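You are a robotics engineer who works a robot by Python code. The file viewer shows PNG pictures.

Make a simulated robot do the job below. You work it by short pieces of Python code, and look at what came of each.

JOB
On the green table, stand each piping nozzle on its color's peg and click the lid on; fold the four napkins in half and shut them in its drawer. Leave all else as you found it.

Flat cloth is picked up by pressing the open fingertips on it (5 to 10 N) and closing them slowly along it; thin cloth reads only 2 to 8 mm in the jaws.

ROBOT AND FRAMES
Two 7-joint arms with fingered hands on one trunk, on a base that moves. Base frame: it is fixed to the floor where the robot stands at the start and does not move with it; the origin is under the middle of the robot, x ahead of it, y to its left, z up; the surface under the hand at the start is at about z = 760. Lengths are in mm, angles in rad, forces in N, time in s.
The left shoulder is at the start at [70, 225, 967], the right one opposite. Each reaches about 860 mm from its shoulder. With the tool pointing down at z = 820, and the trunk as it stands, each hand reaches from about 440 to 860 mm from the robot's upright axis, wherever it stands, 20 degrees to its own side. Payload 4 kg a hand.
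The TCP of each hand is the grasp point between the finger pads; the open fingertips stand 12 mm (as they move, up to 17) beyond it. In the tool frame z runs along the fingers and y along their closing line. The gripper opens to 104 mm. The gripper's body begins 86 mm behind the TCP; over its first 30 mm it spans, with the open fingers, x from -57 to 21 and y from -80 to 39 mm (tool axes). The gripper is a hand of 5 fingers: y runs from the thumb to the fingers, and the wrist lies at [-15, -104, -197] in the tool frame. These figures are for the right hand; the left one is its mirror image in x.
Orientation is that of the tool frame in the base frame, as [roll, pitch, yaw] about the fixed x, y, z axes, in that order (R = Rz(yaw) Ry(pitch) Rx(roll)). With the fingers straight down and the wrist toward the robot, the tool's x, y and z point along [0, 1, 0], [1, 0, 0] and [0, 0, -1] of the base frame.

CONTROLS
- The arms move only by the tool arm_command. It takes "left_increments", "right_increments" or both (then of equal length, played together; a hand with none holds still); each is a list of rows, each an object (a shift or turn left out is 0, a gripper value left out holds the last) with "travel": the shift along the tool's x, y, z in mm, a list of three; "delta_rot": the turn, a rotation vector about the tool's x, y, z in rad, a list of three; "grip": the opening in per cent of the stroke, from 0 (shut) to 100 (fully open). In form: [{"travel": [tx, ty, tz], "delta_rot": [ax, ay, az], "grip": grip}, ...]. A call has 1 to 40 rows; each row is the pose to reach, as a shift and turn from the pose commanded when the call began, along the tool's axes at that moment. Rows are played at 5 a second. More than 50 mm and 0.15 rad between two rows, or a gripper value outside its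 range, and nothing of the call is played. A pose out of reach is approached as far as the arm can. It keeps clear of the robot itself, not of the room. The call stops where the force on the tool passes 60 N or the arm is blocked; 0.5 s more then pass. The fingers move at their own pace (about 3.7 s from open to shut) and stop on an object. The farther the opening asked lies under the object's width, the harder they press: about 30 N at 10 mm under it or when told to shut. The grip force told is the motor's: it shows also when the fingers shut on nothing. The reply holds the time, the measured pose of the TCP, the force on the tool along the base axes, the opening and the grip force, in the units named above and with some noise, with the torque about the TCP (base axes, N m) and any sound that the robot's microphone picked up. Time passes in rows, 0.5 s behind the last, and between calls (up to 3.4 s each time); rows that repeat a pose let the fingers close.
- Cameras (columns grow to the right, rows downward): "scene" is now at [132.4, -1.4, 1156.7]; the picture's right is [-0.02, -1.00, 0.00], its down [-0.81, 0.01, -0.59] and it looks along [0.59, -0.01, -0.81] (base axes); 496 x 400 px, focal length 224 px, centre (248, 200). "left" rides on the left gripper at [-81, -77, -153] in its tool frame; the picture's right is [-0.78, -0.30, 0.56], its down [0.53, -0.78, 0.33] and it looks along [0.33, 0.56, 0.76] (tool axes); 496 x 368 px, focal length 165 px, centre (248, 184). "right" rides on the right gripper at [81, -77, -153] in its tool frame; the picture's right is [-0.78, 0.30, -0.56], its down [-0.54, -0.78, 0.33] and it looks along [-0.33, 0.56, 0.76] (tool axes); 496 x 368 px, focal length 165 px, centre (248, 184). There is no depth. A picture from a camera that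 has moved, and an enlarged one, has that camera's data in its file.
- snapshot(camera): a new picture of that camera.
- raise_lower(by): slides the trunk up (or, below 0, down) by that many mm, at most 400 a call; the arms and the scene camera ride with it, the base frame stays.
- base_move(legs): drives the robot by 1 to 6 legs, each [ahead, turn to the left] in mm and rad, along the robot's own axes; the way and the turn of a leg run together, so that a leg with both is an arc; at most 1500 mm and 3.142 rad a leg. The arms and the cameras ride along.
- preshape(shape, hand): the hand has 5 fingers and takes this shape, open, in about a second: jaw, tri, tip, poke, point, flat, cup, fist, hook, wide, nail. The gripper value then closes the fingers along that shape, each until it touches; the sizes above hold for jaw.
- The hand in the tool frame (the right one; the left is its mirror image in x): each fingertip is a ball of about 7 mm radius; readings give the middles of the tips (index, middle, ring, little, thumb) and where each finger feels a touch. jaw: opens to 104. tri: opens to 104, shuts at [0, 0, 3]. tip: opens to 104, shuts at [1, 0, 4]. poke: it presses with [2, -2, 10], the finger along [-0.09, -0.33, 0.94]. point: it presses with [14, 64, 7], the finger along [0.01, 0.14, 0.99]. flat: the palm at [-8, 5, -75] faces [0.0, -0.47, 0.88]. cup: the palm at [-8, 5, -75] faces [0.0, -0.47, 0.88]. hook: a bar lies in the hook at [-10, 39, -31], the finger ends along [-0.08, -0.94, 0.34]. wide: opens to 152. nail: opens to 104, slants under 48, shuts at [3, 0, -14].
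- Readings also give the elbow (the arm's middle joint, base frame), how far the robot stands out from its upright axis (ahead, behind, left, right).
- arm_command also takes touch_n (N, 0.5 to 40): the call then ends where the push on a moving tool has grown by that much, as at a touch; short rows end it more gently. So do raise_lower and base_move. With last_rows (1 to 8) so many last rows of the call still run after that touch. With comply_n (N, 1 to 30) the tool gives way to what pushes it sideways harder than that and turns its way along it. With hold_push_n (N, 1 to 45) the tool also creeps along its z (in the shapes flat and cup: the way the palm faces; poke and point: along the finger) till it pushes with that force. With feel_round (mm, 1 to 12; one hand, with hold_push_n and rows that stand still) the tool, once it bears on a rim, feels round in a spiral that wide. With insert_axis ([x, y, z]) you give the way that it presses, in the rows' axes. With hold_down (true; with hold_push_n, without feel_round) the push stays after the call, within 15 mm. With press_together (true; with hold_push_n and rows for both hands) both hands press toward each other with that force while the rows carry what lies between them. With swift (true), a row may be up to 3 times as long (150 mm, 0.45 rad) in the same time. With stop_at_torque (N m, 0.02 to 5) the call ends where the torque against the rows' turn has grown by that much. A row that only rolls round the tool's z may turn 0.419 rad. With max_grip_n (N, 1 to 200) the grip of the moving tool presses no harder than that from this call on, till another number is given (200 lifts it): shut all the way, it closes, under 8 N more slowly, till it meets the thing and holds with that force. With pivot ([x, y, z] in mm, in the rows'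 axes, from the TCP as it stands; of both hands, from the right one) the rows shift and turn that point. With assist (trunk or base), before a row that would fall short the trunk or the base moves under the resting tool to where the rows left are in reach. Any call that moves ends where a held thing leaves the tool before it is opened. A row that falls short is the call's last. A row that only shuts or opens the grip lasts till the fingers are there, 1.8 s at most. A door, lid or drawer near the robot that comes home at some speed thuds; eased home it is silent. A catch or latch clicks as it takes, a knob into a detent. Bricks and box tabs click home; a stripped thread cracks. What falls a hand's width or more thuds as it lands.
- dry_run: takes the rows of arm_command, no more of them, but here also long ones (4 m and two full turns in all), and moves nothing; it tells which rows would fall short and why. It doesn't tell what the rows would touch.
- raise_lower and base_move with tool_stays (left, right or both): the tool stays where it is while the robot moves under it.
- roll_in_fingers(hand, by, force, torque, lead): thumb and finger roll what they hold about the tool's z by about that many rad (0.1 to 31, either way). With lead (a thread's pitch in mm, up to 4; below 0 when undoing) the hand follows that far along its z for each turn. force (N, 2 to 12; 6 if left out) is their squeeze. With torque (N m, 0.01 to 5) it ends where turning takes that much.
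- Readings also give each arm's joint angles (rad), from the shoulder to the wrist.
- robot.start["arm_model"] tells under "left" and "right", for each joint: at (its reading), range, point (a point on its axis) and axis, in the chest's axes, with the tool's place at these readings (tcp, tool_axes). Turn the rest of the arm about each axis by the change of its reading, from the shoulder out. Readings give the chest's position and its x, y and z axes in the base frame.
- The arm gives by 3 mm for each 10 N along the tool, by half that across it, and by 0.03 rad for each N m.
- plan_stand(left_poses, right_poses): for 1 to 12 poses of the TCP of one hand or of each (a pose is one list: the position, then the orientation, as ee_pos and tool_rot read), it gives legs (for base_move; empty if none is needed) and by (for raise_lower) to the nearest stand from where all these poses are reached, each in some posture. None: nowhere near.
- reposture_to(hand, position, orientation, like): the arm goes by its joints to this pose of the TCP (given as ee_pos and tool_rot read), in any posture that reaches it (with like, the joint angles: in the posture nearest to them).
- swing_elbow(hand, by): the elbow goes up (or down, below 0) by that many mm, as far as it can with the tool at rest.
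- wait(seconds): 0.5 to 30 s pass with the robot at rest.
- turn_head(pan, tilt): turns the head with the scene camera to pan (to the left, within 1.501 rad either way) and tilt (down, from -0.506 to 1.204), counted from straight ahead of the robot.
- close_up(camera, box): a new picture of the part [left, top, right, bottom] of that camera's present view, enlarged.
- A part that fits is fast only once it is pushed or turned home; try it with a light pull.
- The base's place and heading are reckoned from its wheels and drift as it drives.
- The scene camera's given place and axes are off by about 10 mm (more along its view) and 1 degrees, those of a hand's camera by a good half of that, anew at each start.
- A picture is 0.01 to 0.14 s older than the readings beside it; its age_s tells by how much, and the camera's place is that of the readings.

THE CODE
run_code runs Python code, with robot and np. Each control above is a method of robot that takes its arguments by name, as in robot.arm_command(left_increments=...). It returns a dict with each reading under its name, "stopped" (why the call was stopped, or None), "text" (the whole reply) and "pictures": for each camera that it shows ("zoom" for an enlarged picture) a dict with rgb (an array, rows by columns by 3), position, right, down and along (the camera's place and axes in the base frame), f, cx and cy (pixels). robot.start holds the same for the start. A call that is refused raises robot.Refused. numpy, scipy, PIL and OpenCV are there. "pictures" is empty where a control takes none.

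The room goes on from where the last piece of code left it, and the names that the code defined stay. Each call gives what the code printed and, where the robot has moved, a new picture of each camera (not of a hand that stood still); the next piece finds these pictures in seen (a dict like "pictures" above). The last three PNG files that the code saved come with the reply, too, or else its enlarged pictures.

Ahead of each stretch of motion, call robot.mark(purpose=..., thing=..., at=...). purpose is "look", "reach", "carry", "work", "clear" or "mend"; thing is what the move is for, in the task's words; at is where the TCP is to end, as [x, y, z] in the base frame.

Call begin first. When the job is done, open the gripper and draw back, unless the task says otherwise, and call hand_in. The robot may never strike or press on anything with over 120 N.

Request:
begin()

```text
The code runs in /workdir/runs/start0.
t: 0.0
left_ee_pos: [599.8, 146.7, 891.4]
left_tool_rot: [-3.14, 0.0, 1.571]
left_force: [0.0, 0.0, 0.0]
left_moment: [0.0, 0.0, 0.0]
left_opening: 103.8
left_grasp_force: 0.1
left_shape: jaw
left_fingertips: [[-6.5, 57.3, 2.7], [11.4, 58.9, 4.1], [28.1, 60.1, 0.3], [43.6, 57.3, -18.5], [0.6, -59.0, 2.4]]
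left_joint angles: [1.447, 0.593, -1.016, 1.724, 0.967, -1.709, 0.911]
left_elbow: [352.0, 395.0, 942.0]
right_ee_pos: [556.6, -250.1, 891.6]
right_tool_rot: [3.14, 0.0, 1.571]
right_force: [0.0, 0.0, 0.0]
right_moment: [0.0, 0.0, 0.0]
right_opening: 103.8
right_grasp_force: 0.1
right_shape: jaw
right_fingertips: [[6.3, 58.4, 2.6], [-12.0, 59.2, 4.5], [-27.6, 58.6, -0.1], [-42.7, 56.7, -19.4], [-0.4, -59.1, 1.8]]
right_joint angles: [1.321, 0.887, -0.841, 1.909, 1.068, -1.702, 0.787]
right_elbow: [287.0, -471.0, 925.0]
trunk travel left (down, up): [-462.0, 478.0]
robot x, y, heading: [4.2, -0.2, 0.002]
stands out: [680.0, 270.0, 470.0, 550.0]
chest position: [0.2, 0.0, 966.8]
chest axes: [[1.0, 0.0, -0.0002], [0.0, 1.0, 0.0], [0.0002, 0.0, 1.0]]
head pan, tilt: [-0.017, 0.939]
at 0 s; pictures: scene, right, left
```

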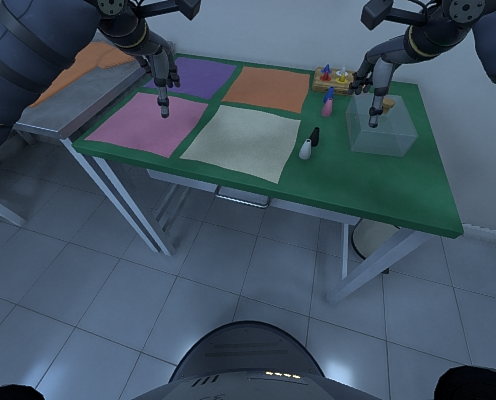

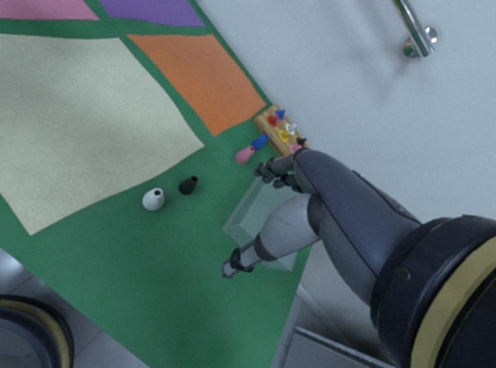

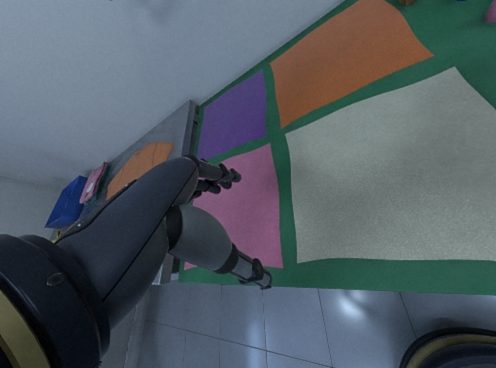

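```python
import numpy as np, json
from PIL import Image
print(robot.start.keys())
print(json.dumps(robot.start['arm_model'],default=lambda o:o.tolist() if hasattr(o,'tolist') else str(o)))
for k,p in robot.start['pictures'].items():
    print(k,{a:b for a,b in p.items() if a!='rgb'})
r=robot.close_up(camera='scene',box=[290,50,430,170])
print(r['text'])
Image.fromarray(r['pictures']['zoom']['rgb']).save('a.png')
print(r['pictures']['zoom']['rgb'].shape)
r=robot.close_up(camera='scene',box=[130,140,380,260])
Image.fromarray(r['pictures']['zoom']['rgb']).save('b.png')
r=robot.close_up(camera='right',box=[220,90,330,190])
Image.fromarray(r['pictures']['zoom']['rgb']).save('c.png')
```

```text
dict_keys(['stopped', 'text', 't', 'left_ee_pos', 'left_tool_rot', 'left_force', 'left_moment', 'left_opening', 'left_grasp_force', 'left_shape', 'left_fingertips', 'left_joint angles', 'left_elbow', 'right_ee_pos', 'right_tool_rot', 'right_force', 'right_moment', 'right_opening', 'right_grasp_force', 'right_shape', 'right_fingertips', 'right_joint angles', 'right_elbow', 'trunk travel left (down, up)', 'robot x, y, heading', 'stands out', 'chest position', 'chest axes', 'head pan, tilt', 'pictures', 'arm_model'])
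{"left": {"at": [1.4474, 0.59271, -1.01613, 1.72456, 0.96761, -1.70798, 0.91124], "range": [[-1.15192, 2.96706], [-0.40143, 2.56563], [-2.56563, 2.56563], [0.03491, 2.51327], [-2.86234, 2.86234], [-2.00713, 2.00713], [-3.00197, 3.00197]], "point": [[69.8, 155.0, 0.1], [69.8, 225.0, 0.1], [151.3, 280.3, -10.0], [352.2, 395.3, -24.3], [410.1, 326.6, 22.2], [495.2, 161.7, 122.3], [528.2, 161.7, 78.3]], "axis": [[0.0, -1.0, 0.0], [0.1228, 0.0, 0.9924], [-0.8231, -0.5587, 0.1019], [0.1876, -0.4369, -0.8797], [-0.4036, 0.7823, -0.4746], [-0.6311, -0.6135, -0.4747], [-0.601, -0.0001, 0.7992]], "slides": [false, false, false, false, false, false, false], "tcp": [599.4, 146.7, -75.1], "tool_axes": [[-0.0008, 1.0, -0.0005], [1.0, 0.0008, -0.001], [-0.001, -0.0005, -1.0]]}, "right": {"at": [1.32121, 0.88663, -0.8416, 1.90956, 1.06832, -1.7017, 0.78645], "range": [[-1.15192, 2.96706], [-0.40143, 2.56563], [-2.56563, 2.56563], [0.03491, 2.51327], [-2.86234, 2.86234], [-2.00713, 2.00713], [-3.00197, 3.00197]], "point": [[69.8, -155.0, 0.1], [69.8, -225.0, 0.1], [130.4, -301.7, -15.3], [286.4, -471.3, -41.3], [350.4, -413.1, 11.3], [451.5, -265.1, 122.2], [484.7, -265.1, 78.4]], "axis": [[0.0, -1.0, 0.0], [-0.2468, 0.0, -0.9691], [0.6125, -0.775, -0.1559], [-0.3164, -0.4211, 0.8501], [0.4797, 0.702, 0.5263], [0.5649, -0.7061, 0.427], [0.6031, 0.0001, -0.7977]], "slides": [false, false, false, false, false, false, false], "tcp": [556.3, -250.1, -74.8], "tool_axes": [[-0.0003, 1.0, -0.0002], [1.0, 0.0003, 0.0016], [0.0016, -0.0002, -1.0]]}}
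scene {'position': array([ 132.4,   -1.4, 1156.7]), 'right': array([-0.0168, -0.9999,  0.    ]), 'down': array([-0.8074,  0.0136, -0.5899]), 'along': array([ 0.5898, -0.0099, -0.8075]), 'f': 223.7, 'cx': 248.0, 'cy': 200.0, 'age_s': 0.088}
right {'position': array([ 479.2, -168.4, 1044.1]), 'right': array([ 0.2959, -0.7754,  0.5579]), 'down': array([-0.7766, -0.5352, -0.3321]), 'along': array([ 0.5561, -0.3351, -0.7606]), 'f': 164.6, 'cx': 248.0, 'cy': 184.0, 'age_s': 0.08}
left {'position': array([ 524.3,   64.4, 1044. ]), 'right': array([-0.2969, -0.7769, -0.5553]), 'down': array([-0.7779,  0.5341, -0.3312]), 'along': array([ 0.5539,  0.3336, -0.7628]), 'f': 164.6, 'cx': 248.0, 'cy': 184.0, 'age_s': 0.082}
3.33 times; it has an f, cx and cy of its own
(400, 496, 3)
at 0 s; pictures: a.png, b.png, c.png
```

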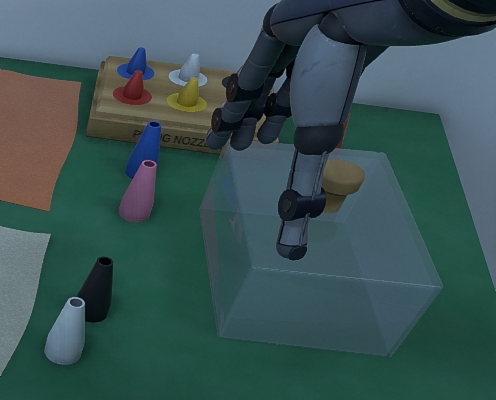

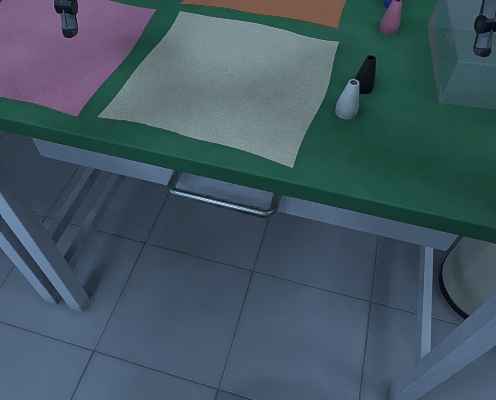

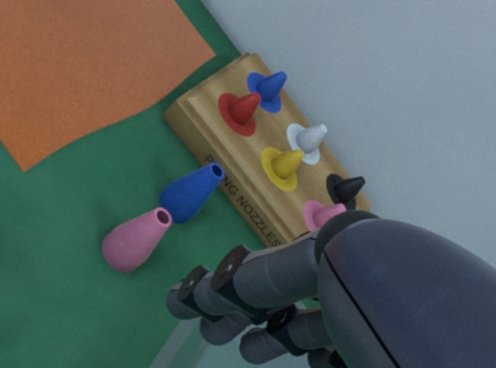

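```python
def zoom(cam,box,name=None,scale=2):
    r=robot.close_up(camera=cam,box=box)
    p=r['pictures']['zoom']
    if name:
        im=Image.fromarray(p['rgb']); im=im.resize((int(im.width*scale),int(im.height*scale)),Image.LANCZOS); im.save(name)
    return p
z1=zoom('scene',[340,55,423,122],'a.png')
z2=zoom('scene',[0,20,300,220],'b.png')
z3=zoom('right',[200,120,380,290],'c.png')
```

```text
at 0 s; pictures: a.png, b.png, c.png
```

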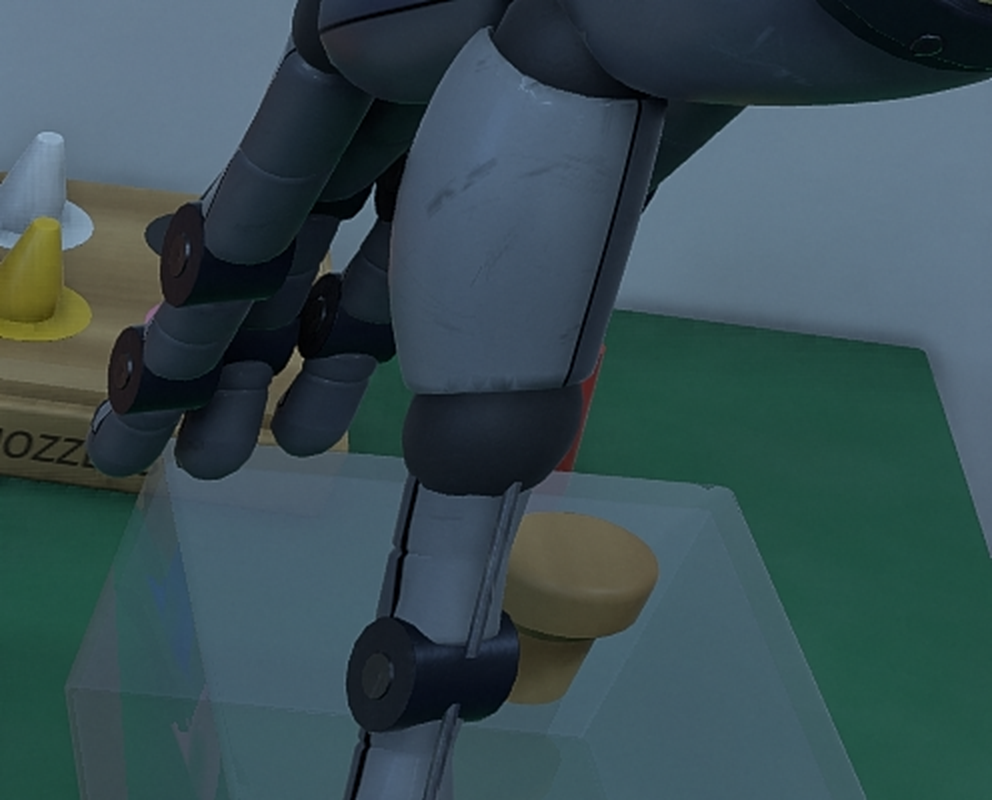

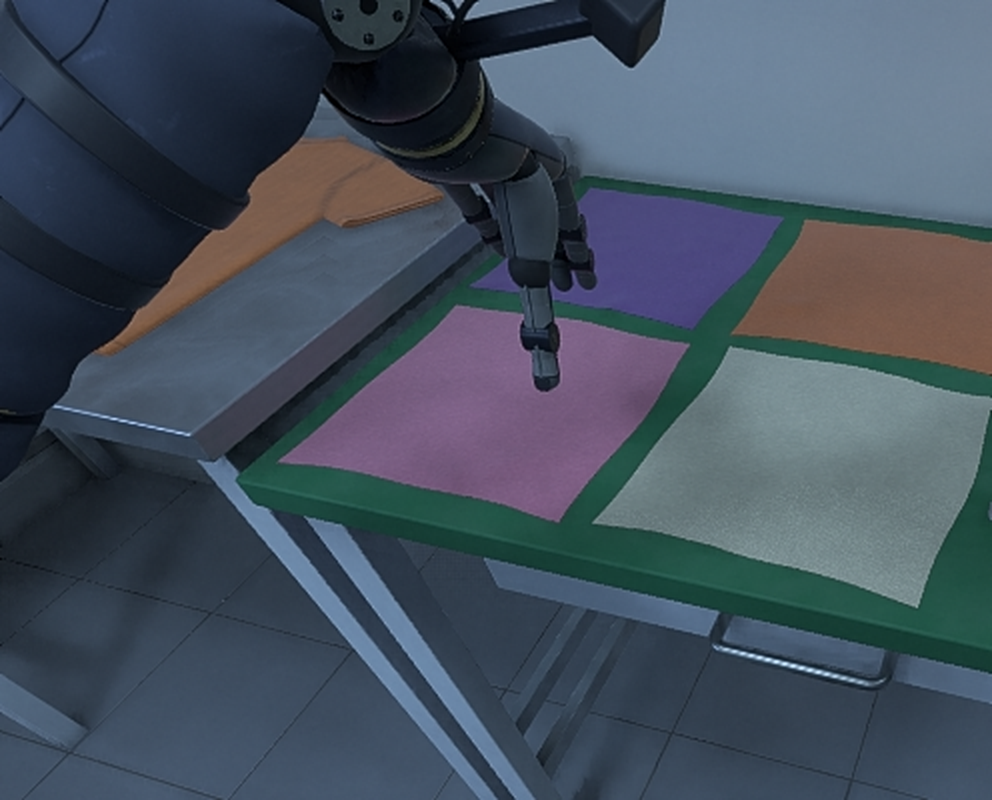

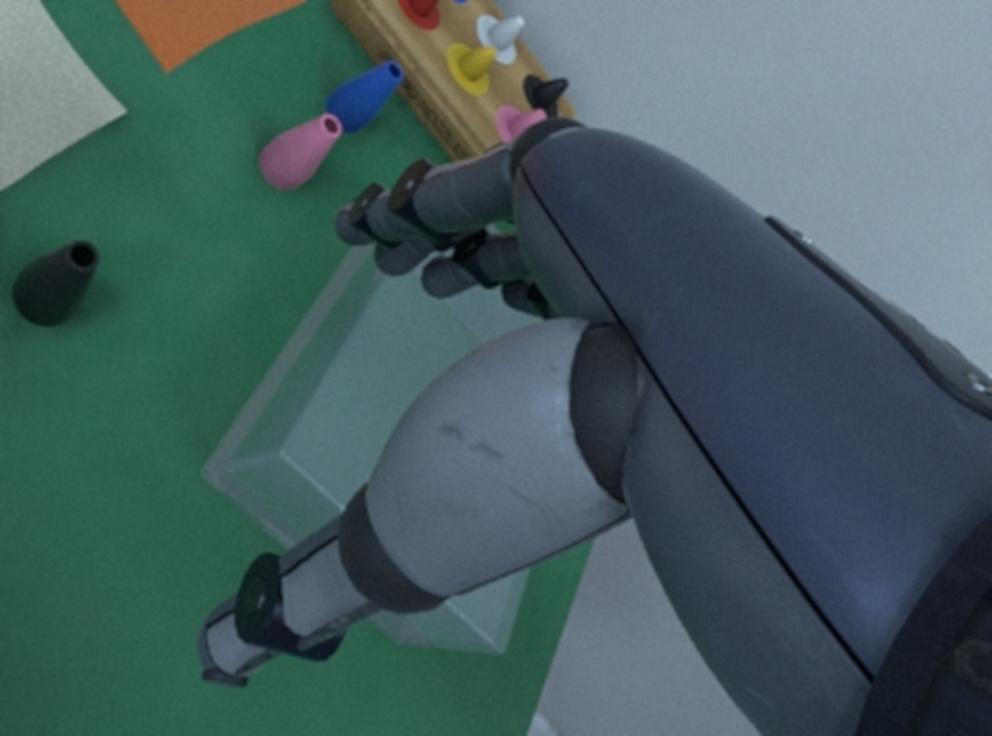

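```python
from scipy.spatial.transform import Rotation as Rot
S0=robot.start['pictures']
def ray(p,u,v):
    d=np.array(p['along'])+np.array(p['right'])*(u-p['cx'])/p['f']+np.array(p['down'])*(v-p['cy'])/p['f']
    return np.array(p['position'],float),d/np.linalg.norm(d)
def onz(p,u,v,z=760):
    o,d=ray(p,u,v); return o+d*(z-o[2])/d[2]
def proj(p,X):
    d=np.array(X,float)-np.array(p['position'])
    zc=d@np.array(p['along']); return np.array([p['cx']+p['f']*(d@np.array(p['right']))/zc,p['cy']+p['f']*(d@np.array(p['down']))/zc])
def tri(obs):
    A=np.zeros((3,3));b=np.zeros(3);rs=[]
    for p,u,v in obs:
        o,d=ray(p,u,v);M=np.eye(3)-np.outer(d,d);A+=M;b+=M@o;rs.append((M,o))
    X=np.linalg.solve(A,b)
    return X,[round(float(np.linalg.norm(M@(X-o))),1) for M,o in rs]
np.set_printoptions(precision=1,suppress=True,linewidth=150)
sc=S0['scene']
pts={'table FL':(72,143),'table FR':(463,231),'table BR':(417,84),'table BL':(175,53),
'pink FL':(85,139),'pink FR':(169,157),'pink BR':(208,104),'pink BL':(138,92),
'cream FL':(180,157),'cream FR':(278,183),'cream BR':(301,120),'cream BL':(221,105),
'purple FL':(142,87),'purple FR':(210,99),'purple BR':(237,66),'purple BL':(177,57),
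'orange FL':(221,101),'orange FR':(300,113),'orange BR':(310,75),'orange BL':(243,66),
'white':(304.5,156),'black':(314,143),'pinkn':(326,113),'bluen':(328,101)}
for k,(u,v) in pts.items(): print(k,onz(sc,u,v))
for n in ['scene','right','left']:
    Image.fromarray(S0[n]['rgb']).resize((992*3//2,int(S0[n]['rgb'].shape[0]*3)),Image.LANCZOS).save(n+'0.png')
```

```text
table FL [620.6 465.4 760. ]
table FR [ 338.4 -433.7  760. ]
table BR [ 919.9 -612.2  760. ]
table BL [1196.1  289.1  760. ]
pink FL [636.8 437.2 760. ]
pink FR [561.6 193.3 760. ]
pink BR [804.6 115.3 760. ]
pink BL [882.1 359.3 760. ]
cream FL [561.1 165.2 760. ]
cream FR [469.9 -76.8 760. ]
cream BR [ 714.  -168.8  760. ]
cream BL [798.1  73.4 760. ]
purple FL [915.3 354.4 760. ]
purple FR [834.1 111.4 760. ]
purple BR [1070.8   25.8  760. ]
purple BL [1156.6  274.   760. ]
orange FL [821.5  74.7 760. ]
orange FR [ 749.9 -171.3  760. ]
orange BR [ 992.7 -246.   760. ]
orange BL [1070.4    2.4  760. ]
white [ 559.4 -153.5  760. ]
black [ 609.6 -187.5  760. ]
pinkn [ 748.6 -251.1  760. ]
bluen [ 815.6 -272.6  760. ]
at 0 s; pictures: scene0.png, right0.png, left0.png
```

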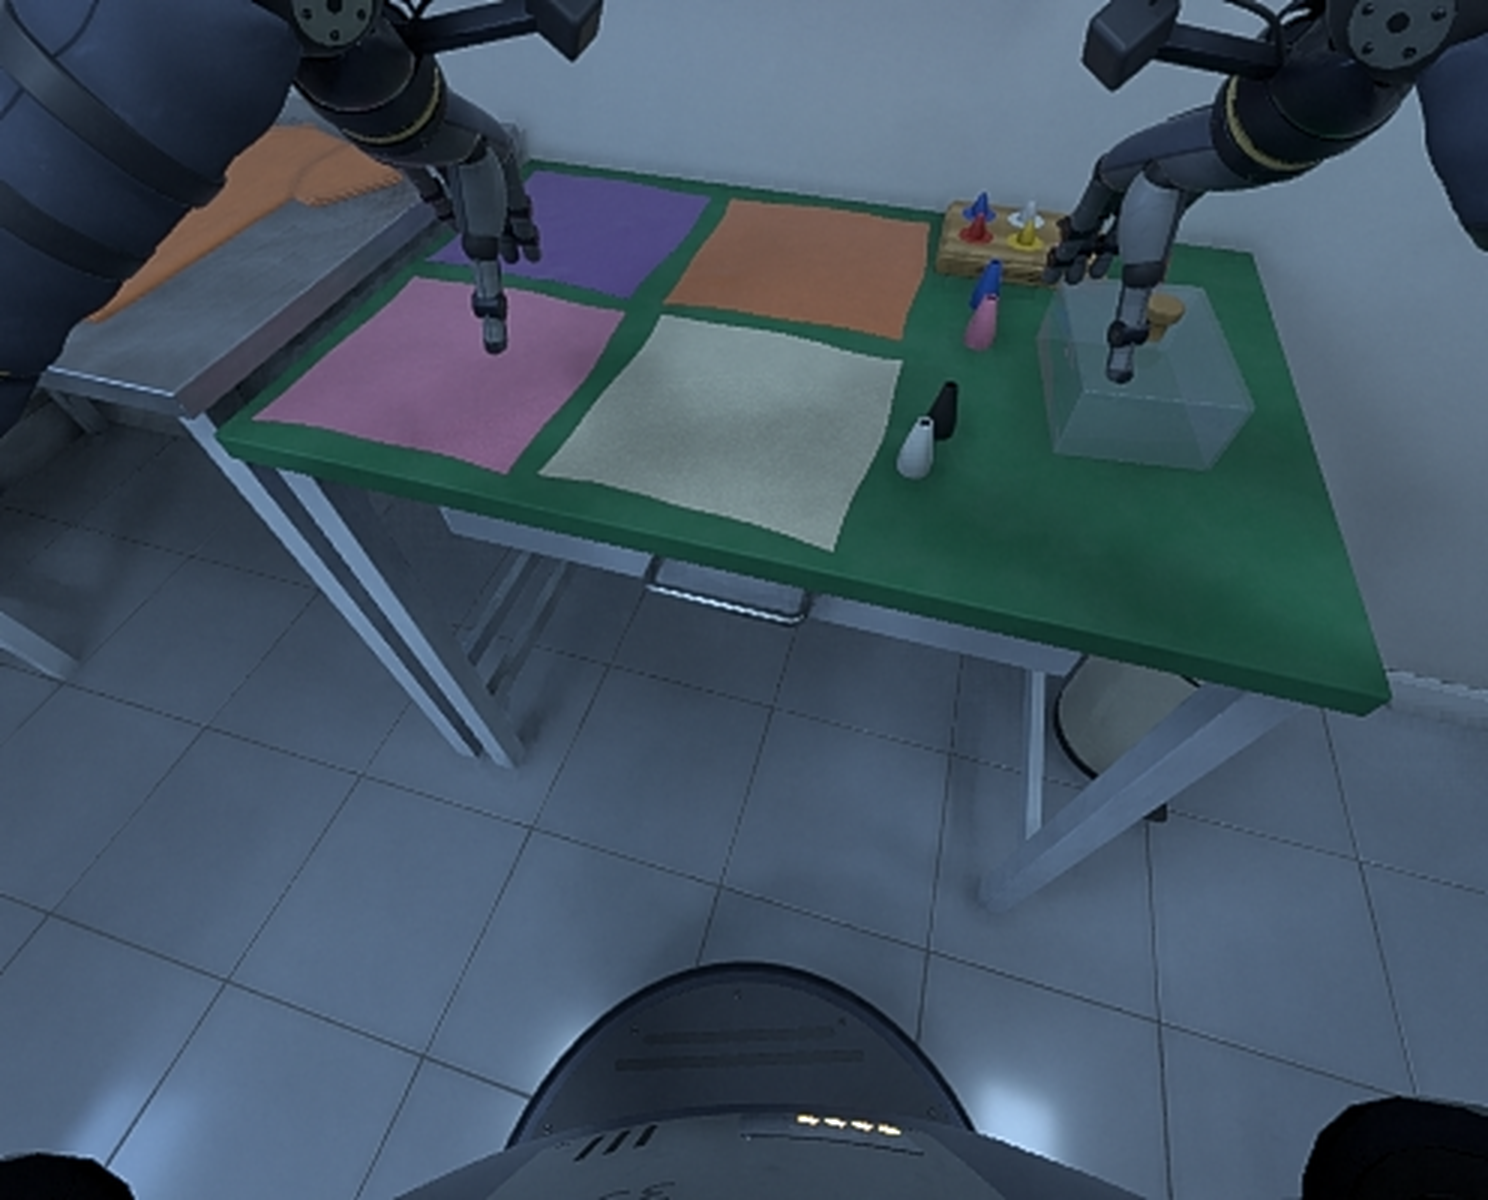

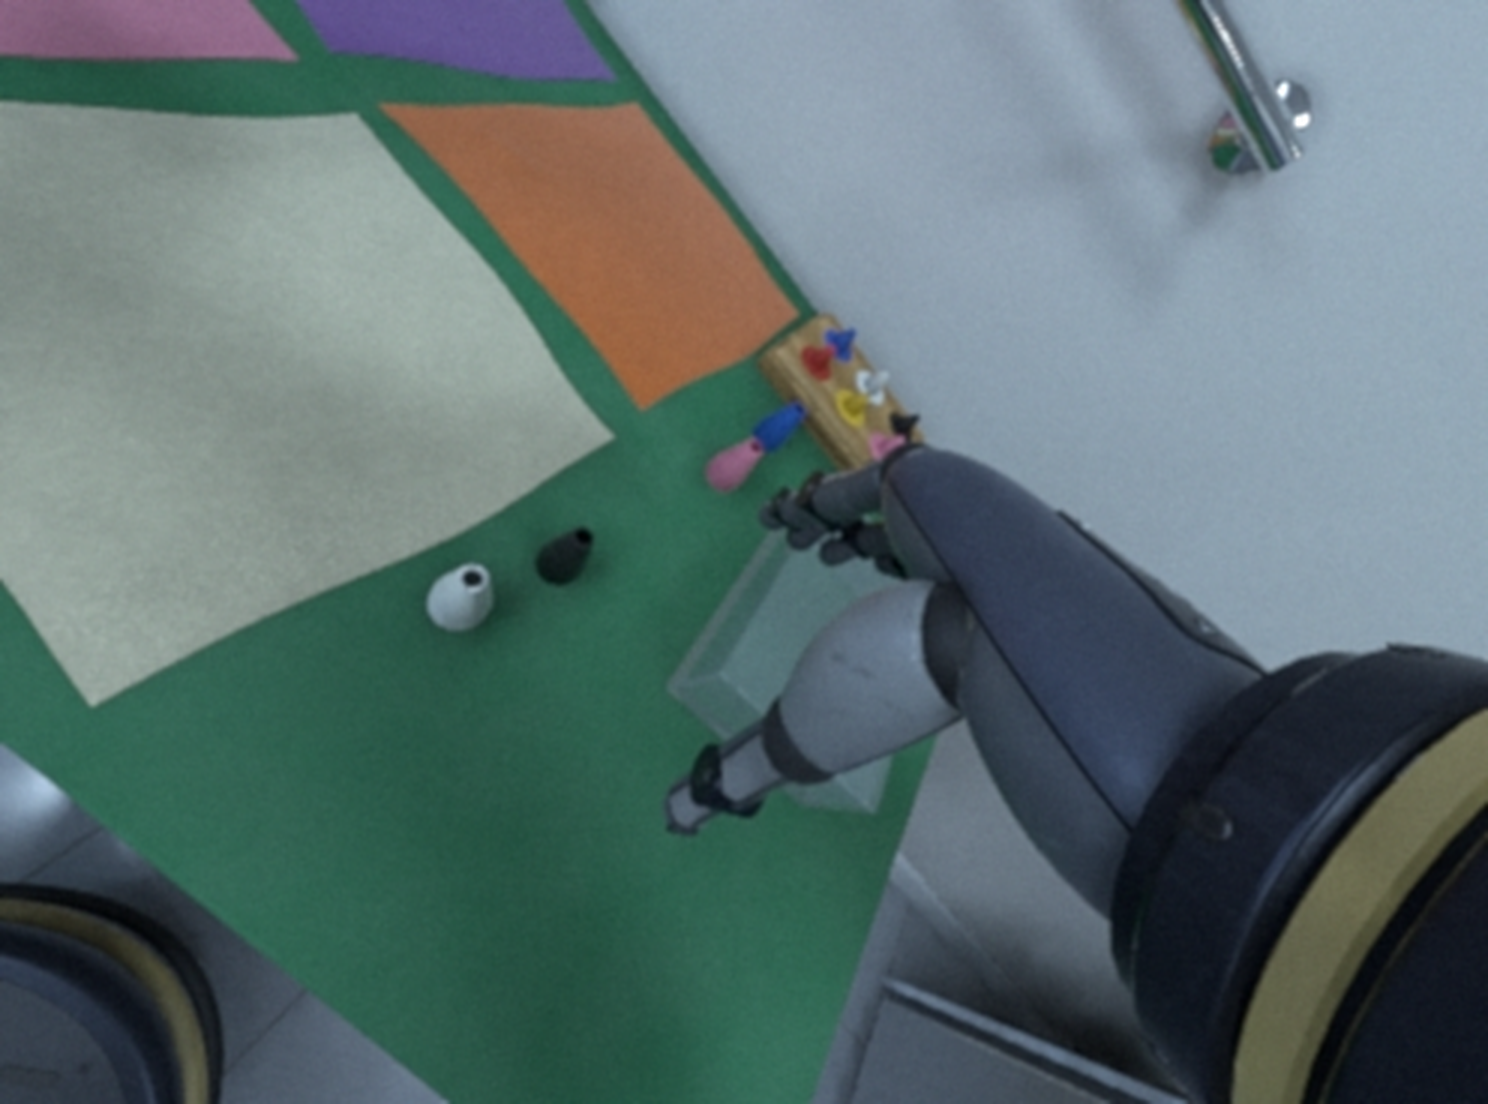

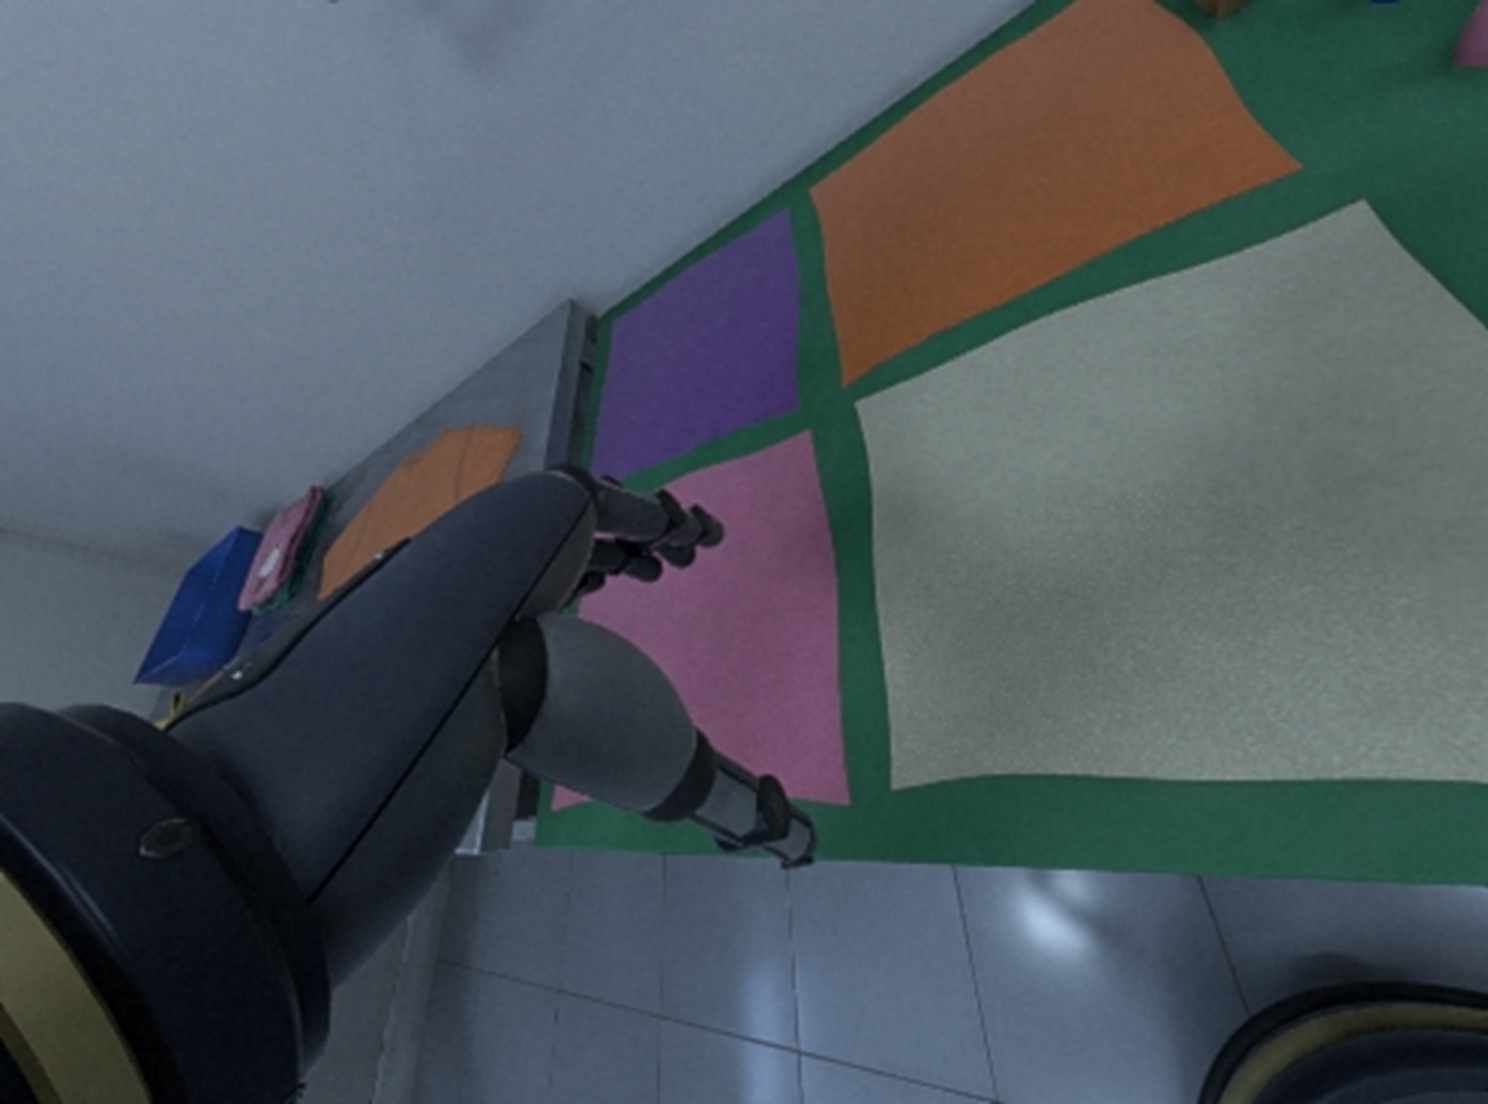

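```python
def grid(p,name,scale=2,step=50):
    from PIL import ImageDraw
    a=p['rgb'].astype(float); a=np.clip(255*(a/255)**0.75,0,255).astype(np.uint8)
    im=Image.fromarray(a); im=im.resize((int(im.width*scale),int(im.height*scale)),Image.LANCZOS)
    im.save(name)
zs1=zoom('scene',[300,55,383,122]); grid(zs1,'a.png')
zr1=zoom('right',[230,95,313,157]); grid(zr1,'b.png')
zs2=zoom('scene',[335,85,428,160]); grid(zs2,'c.png')
for z in (zs1,zr1,zs2): print(z['f'],z['cx'],z['cy'],z['rgb'].shape,z['along'])
```

```text
1335.7 -310.2 865.7 (400, 496, 3) [ 0.6 -0.  -0.8]
976.8 108.5 528.3 (368, 496, 3) [ 0.6 -0.3 -0.8]
1193.2 -464.0 613.3 (400, 496, 3) [ 0.6 -0.  -0.8]
at 0 s; pictures: a.png, b.png, c.png
```

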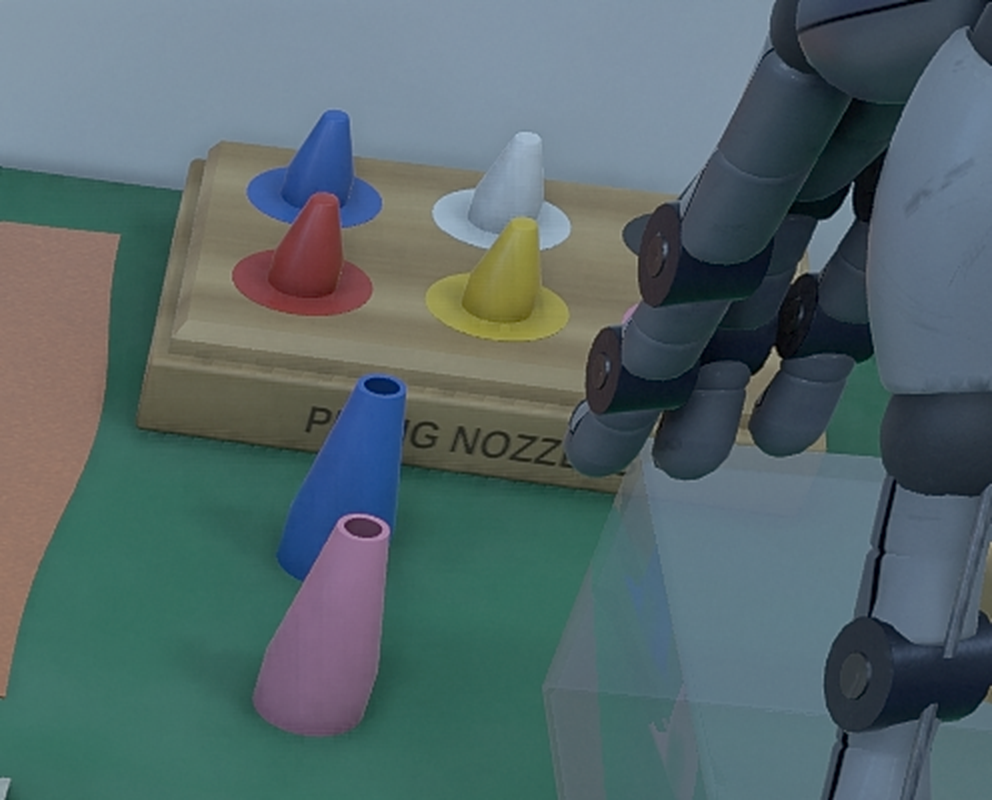

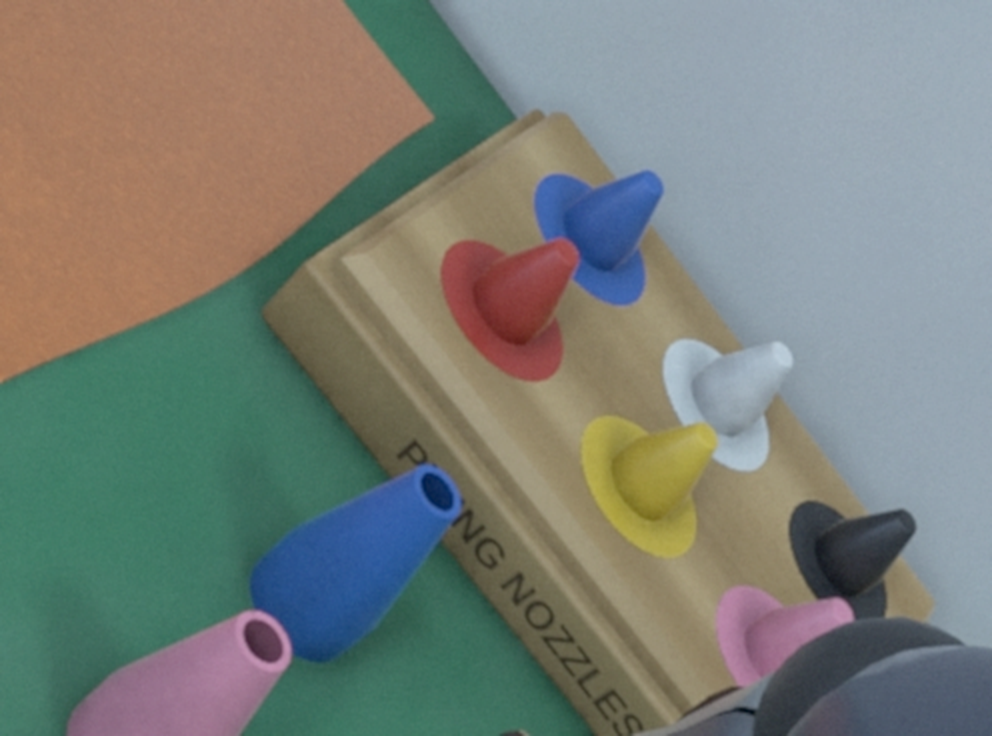

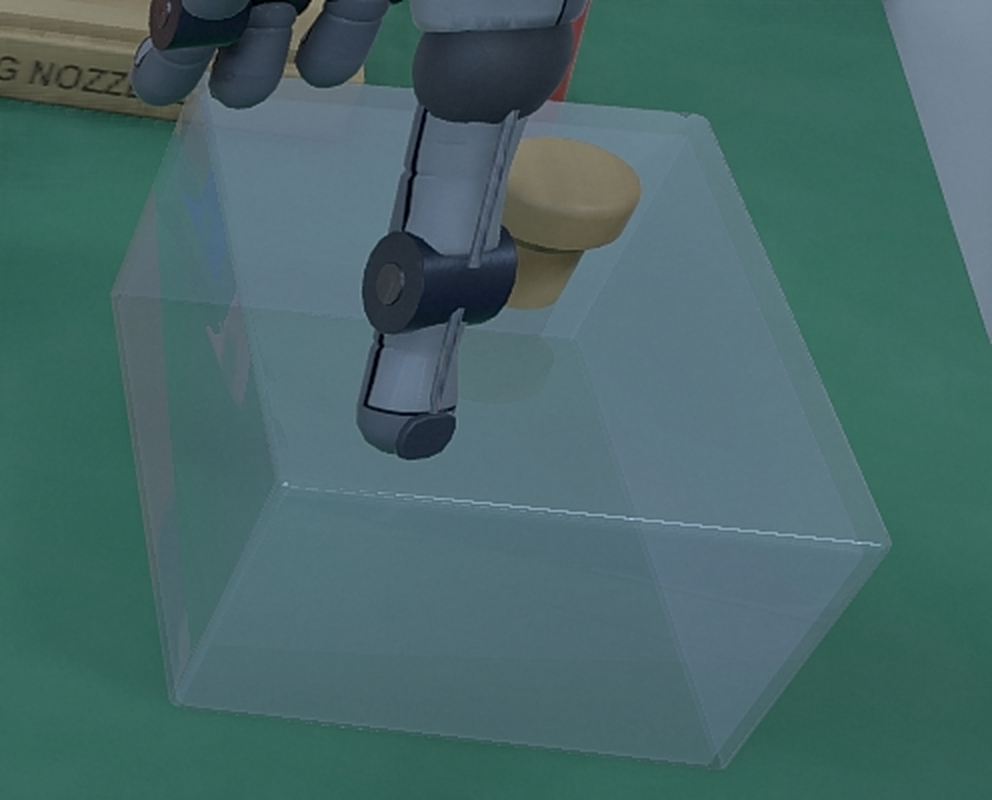

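```python
def T2(*obs): return tri([(p,u/2,v/2) for p,u,v in obs])
f={'blue tip':((335,115),(652,183)),'red tip':((324,198),(566,251)),'white tip':((529,137),(782,354)),'yel tip':((523,223),(706,436)),
'blue disc':((314,197),(590,239)),'red disc':((302,282),(502,310)),'white disc':((502,219),(716,405)),'yel disc':((497,306),(639,486)),
'bluenoz':((381,386),(437,490)),'pinknoz':((363,527),(264,640)),'rack FL bot':((138,428),(263,313)),'orange BR':((120,235),(434,119)),'rack BL top':((221,142),(565,114))}
for k,(a,b) in f.items(): print(k,*T2((zs1,*a),(zr1,*b)))
for k,(u,v) in {'FLb':(172,704),'FRb':(722,769),'BLb':(112,292),'BRb':(580,338)}.items(): print(k,onz(zs2,u/2,v/2))
for zz in (830,840,850):
  print(zz,[onz(zs2,u/2,v/2,zz) for u,v in [(283,485),(890,545),(705,118),(205,70)]])
# corners seen by all cameras (3x pictures)
C={'cream BR':((902,361),(615,437),(1364,200)),'cream BL':((662,315),(358,113),(856,402)),'orange FR':((901,339),(643,410),(1302,167)),
'orange FL':((664,302),(378,104),(844,387)),'orange BL':((729,199),(639,103),(810,191)),'pink BR':((624,312),(299,58),(810,430)),'purple FR':((629,297),(329,51),(799,408)),'purple BR':((710,198),(617,80),(789,208))}
for k,(a,b,c) in C.items():
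    print(k,*tri([(S0[n],u/3,v/3) for n,(u,v) in zip(['scene','right','left'],(a,b,c))]), [onz(S0[n],u/3,v/3)[:2] for n,(u,v) in zip(['scene','right','left'],(a,b,c))])
```

```text
blue tip [ 980.6 -303.   796.1] [5.4, 5.4]
red tip [ 910.5 -281.6  804.7] [5.0, 5.0]
white tip [ 911.8 -335.2  821.1] [5.3, 5.3]
yel tip [ 857.  -317.7  824. ] [5.1, 5.1]
blue disc [ 971.7 -300.2  777.5] [5.1, 5.1]
red disc [ 906.4 -280.4  784.3] [4.8, 4.8]
white disc [ 913.3 -335.7  799.1] [5.2, 5.2]
yel disc [ 862.3 -320.   800.3] [4.7, 4.7]
bluenoz [ 796.7 -268.4  812.2] [4.1, 4.1]
pinknoz [ 729.7 -247.2  813.8] [3.5, 3.5]
rack FL bot [ 884.7 -235.8  754.3] [4.1, 4.1]
orange BR [1027.4 -259.   741. ] [4.7, 4.7]
rack BL top [1031.3 -285.9  767.2] [4.8, 4.8]
FLb [ 576.2 -278.5  760. ]
FRb [ 551.2 -403.5  760. ]
BLb [ 750.8 -311.7  760. ]
BRb [ 726.1 -437.9  760. ]
830 [array([ 568. , -274.4,  830. ]), array([ 545.3, -397.9,  830. ]), array([ 716.3, -430.4,  830. ]), array([ 741.9, -309.1,  830. ])]
840 [array([ 554.6, -266. ,  840. ]), array([ 532.7, -385.8,  840. ]), array([ 698.4, -417.2,  840. ]), array([ 723.3, -299.7,  840. ])]
850 [array([ 541.3, -257.7,  850. ]), array([ 520. , -373.6,  850. ]), array([ 680.5, -404.1,  850. ]), array([ 704.6, -290.2,  850. ])]
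cream BR [ 693.9 -166.7  770.4] [4.4, 4.9, 4.5] [array([ 712.3, -167.5]), array([ 705.3, -171.1]), array([ 695. , -172.9])]
cream BL [790.7  66.6 762.1] [7.3, 5.3, 7.1] [array([798.1,  74.5]), array([799.1,  67. ]), array([784.8,  62.7])]
orange FR [ 730.  -171.6  769.6] [5.0, 5.0, 4.7] [array([ 749.9, -172.3]), array([ 741.3, -176.6]), array([ 731.2, -176.6])]
orange FL [808.3  66.2 764.7] [6.9, 4.6, 6.7] [array([823.4,  73.7]), array([818.2,  67.6]), array([804.3,  63.6])]
orange BL [1059.    -8.8  759.8] [11.7, 7.6, 10.0] [array([1067.5,    2.4]), array([1069.5,  -12.7]), array([1041.3,  -12.3])]
pink BR [798.  106.5 760.7] [8.3, 5.1, 8.0] [array([804.6, 115.3]), array([804.6, 105.9]), array([790. , 101.2])]
purple FR [819.9 103.8 763.8] [7.5, 3.8, 6.7] [array([834.1, 112.4]), array([827.9, 105.2]), array([816., 100.])]
purple BR [1059.3   15.9  761.1] [11.4, 6.7, 9.7] [array([1070.8,   27.1]), array([1071.1,   13.6]), array([1045.2,   11.1])]
at 0 s; pictures: none, as the robot has not moved
```

```python
from PIL import ImageDraw
def Rm(rpy): return Rot.from_euler('xyz',rpy).as_matrix()
def tips(r,h):
    R=Rm(r[h+'_tool_rot']);return np.array(r[h+'_ee_pos'])+np.array(r[h+'_fingertips'])@R.T
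def overlay(p,name,pts=(),rad=None,lines=(),scale=2,gamma=0.75):
    a=p['rgb'].astype(float); a=np.clip(255*(a/255)**gamma,0,255).astype(np.uint8)
    im=Image.fromarray(a); im=im.resize((int(im.width*scale),int(im.height*scale)),Image.LANCZOS)
    d=ImageDraw.Draw(im)
    for X in pts:
        u,v=proj(p,X)*scale
        d.line([u-4,v,u+4,v],fill=(255,0,0));d.line([u,v-4,u,v+4],fill=(255,0,0))
        if rad:
            rr=rad*p['f']*scale/((np.array(X)-p['position'])@p['along']); d.ellipse([u-rr,v-rr,u+rr,v+rr],outline=(255,255,0))
    for L in lines:
        q=[tuple(proj(p,X)*scale) for X in L]; d.line(q,fill=(255,255,0))
    im.save(name); return im
st=robot.start
zA=zoom('scene',[335,70,418,137]); overlay(zA,'a.png',tips(st,'right'),7)
zB=zoom('scene',[130,60,213,127]); overlay(zB,'b.png',tips(st,'left'),7)
zC=zoom('right',[190,150,360,290]); overlay(zC,'c.png',tips(st,'right'),7)
```

```text
at 0 s; pictures: a.png, b.png, c.png
```

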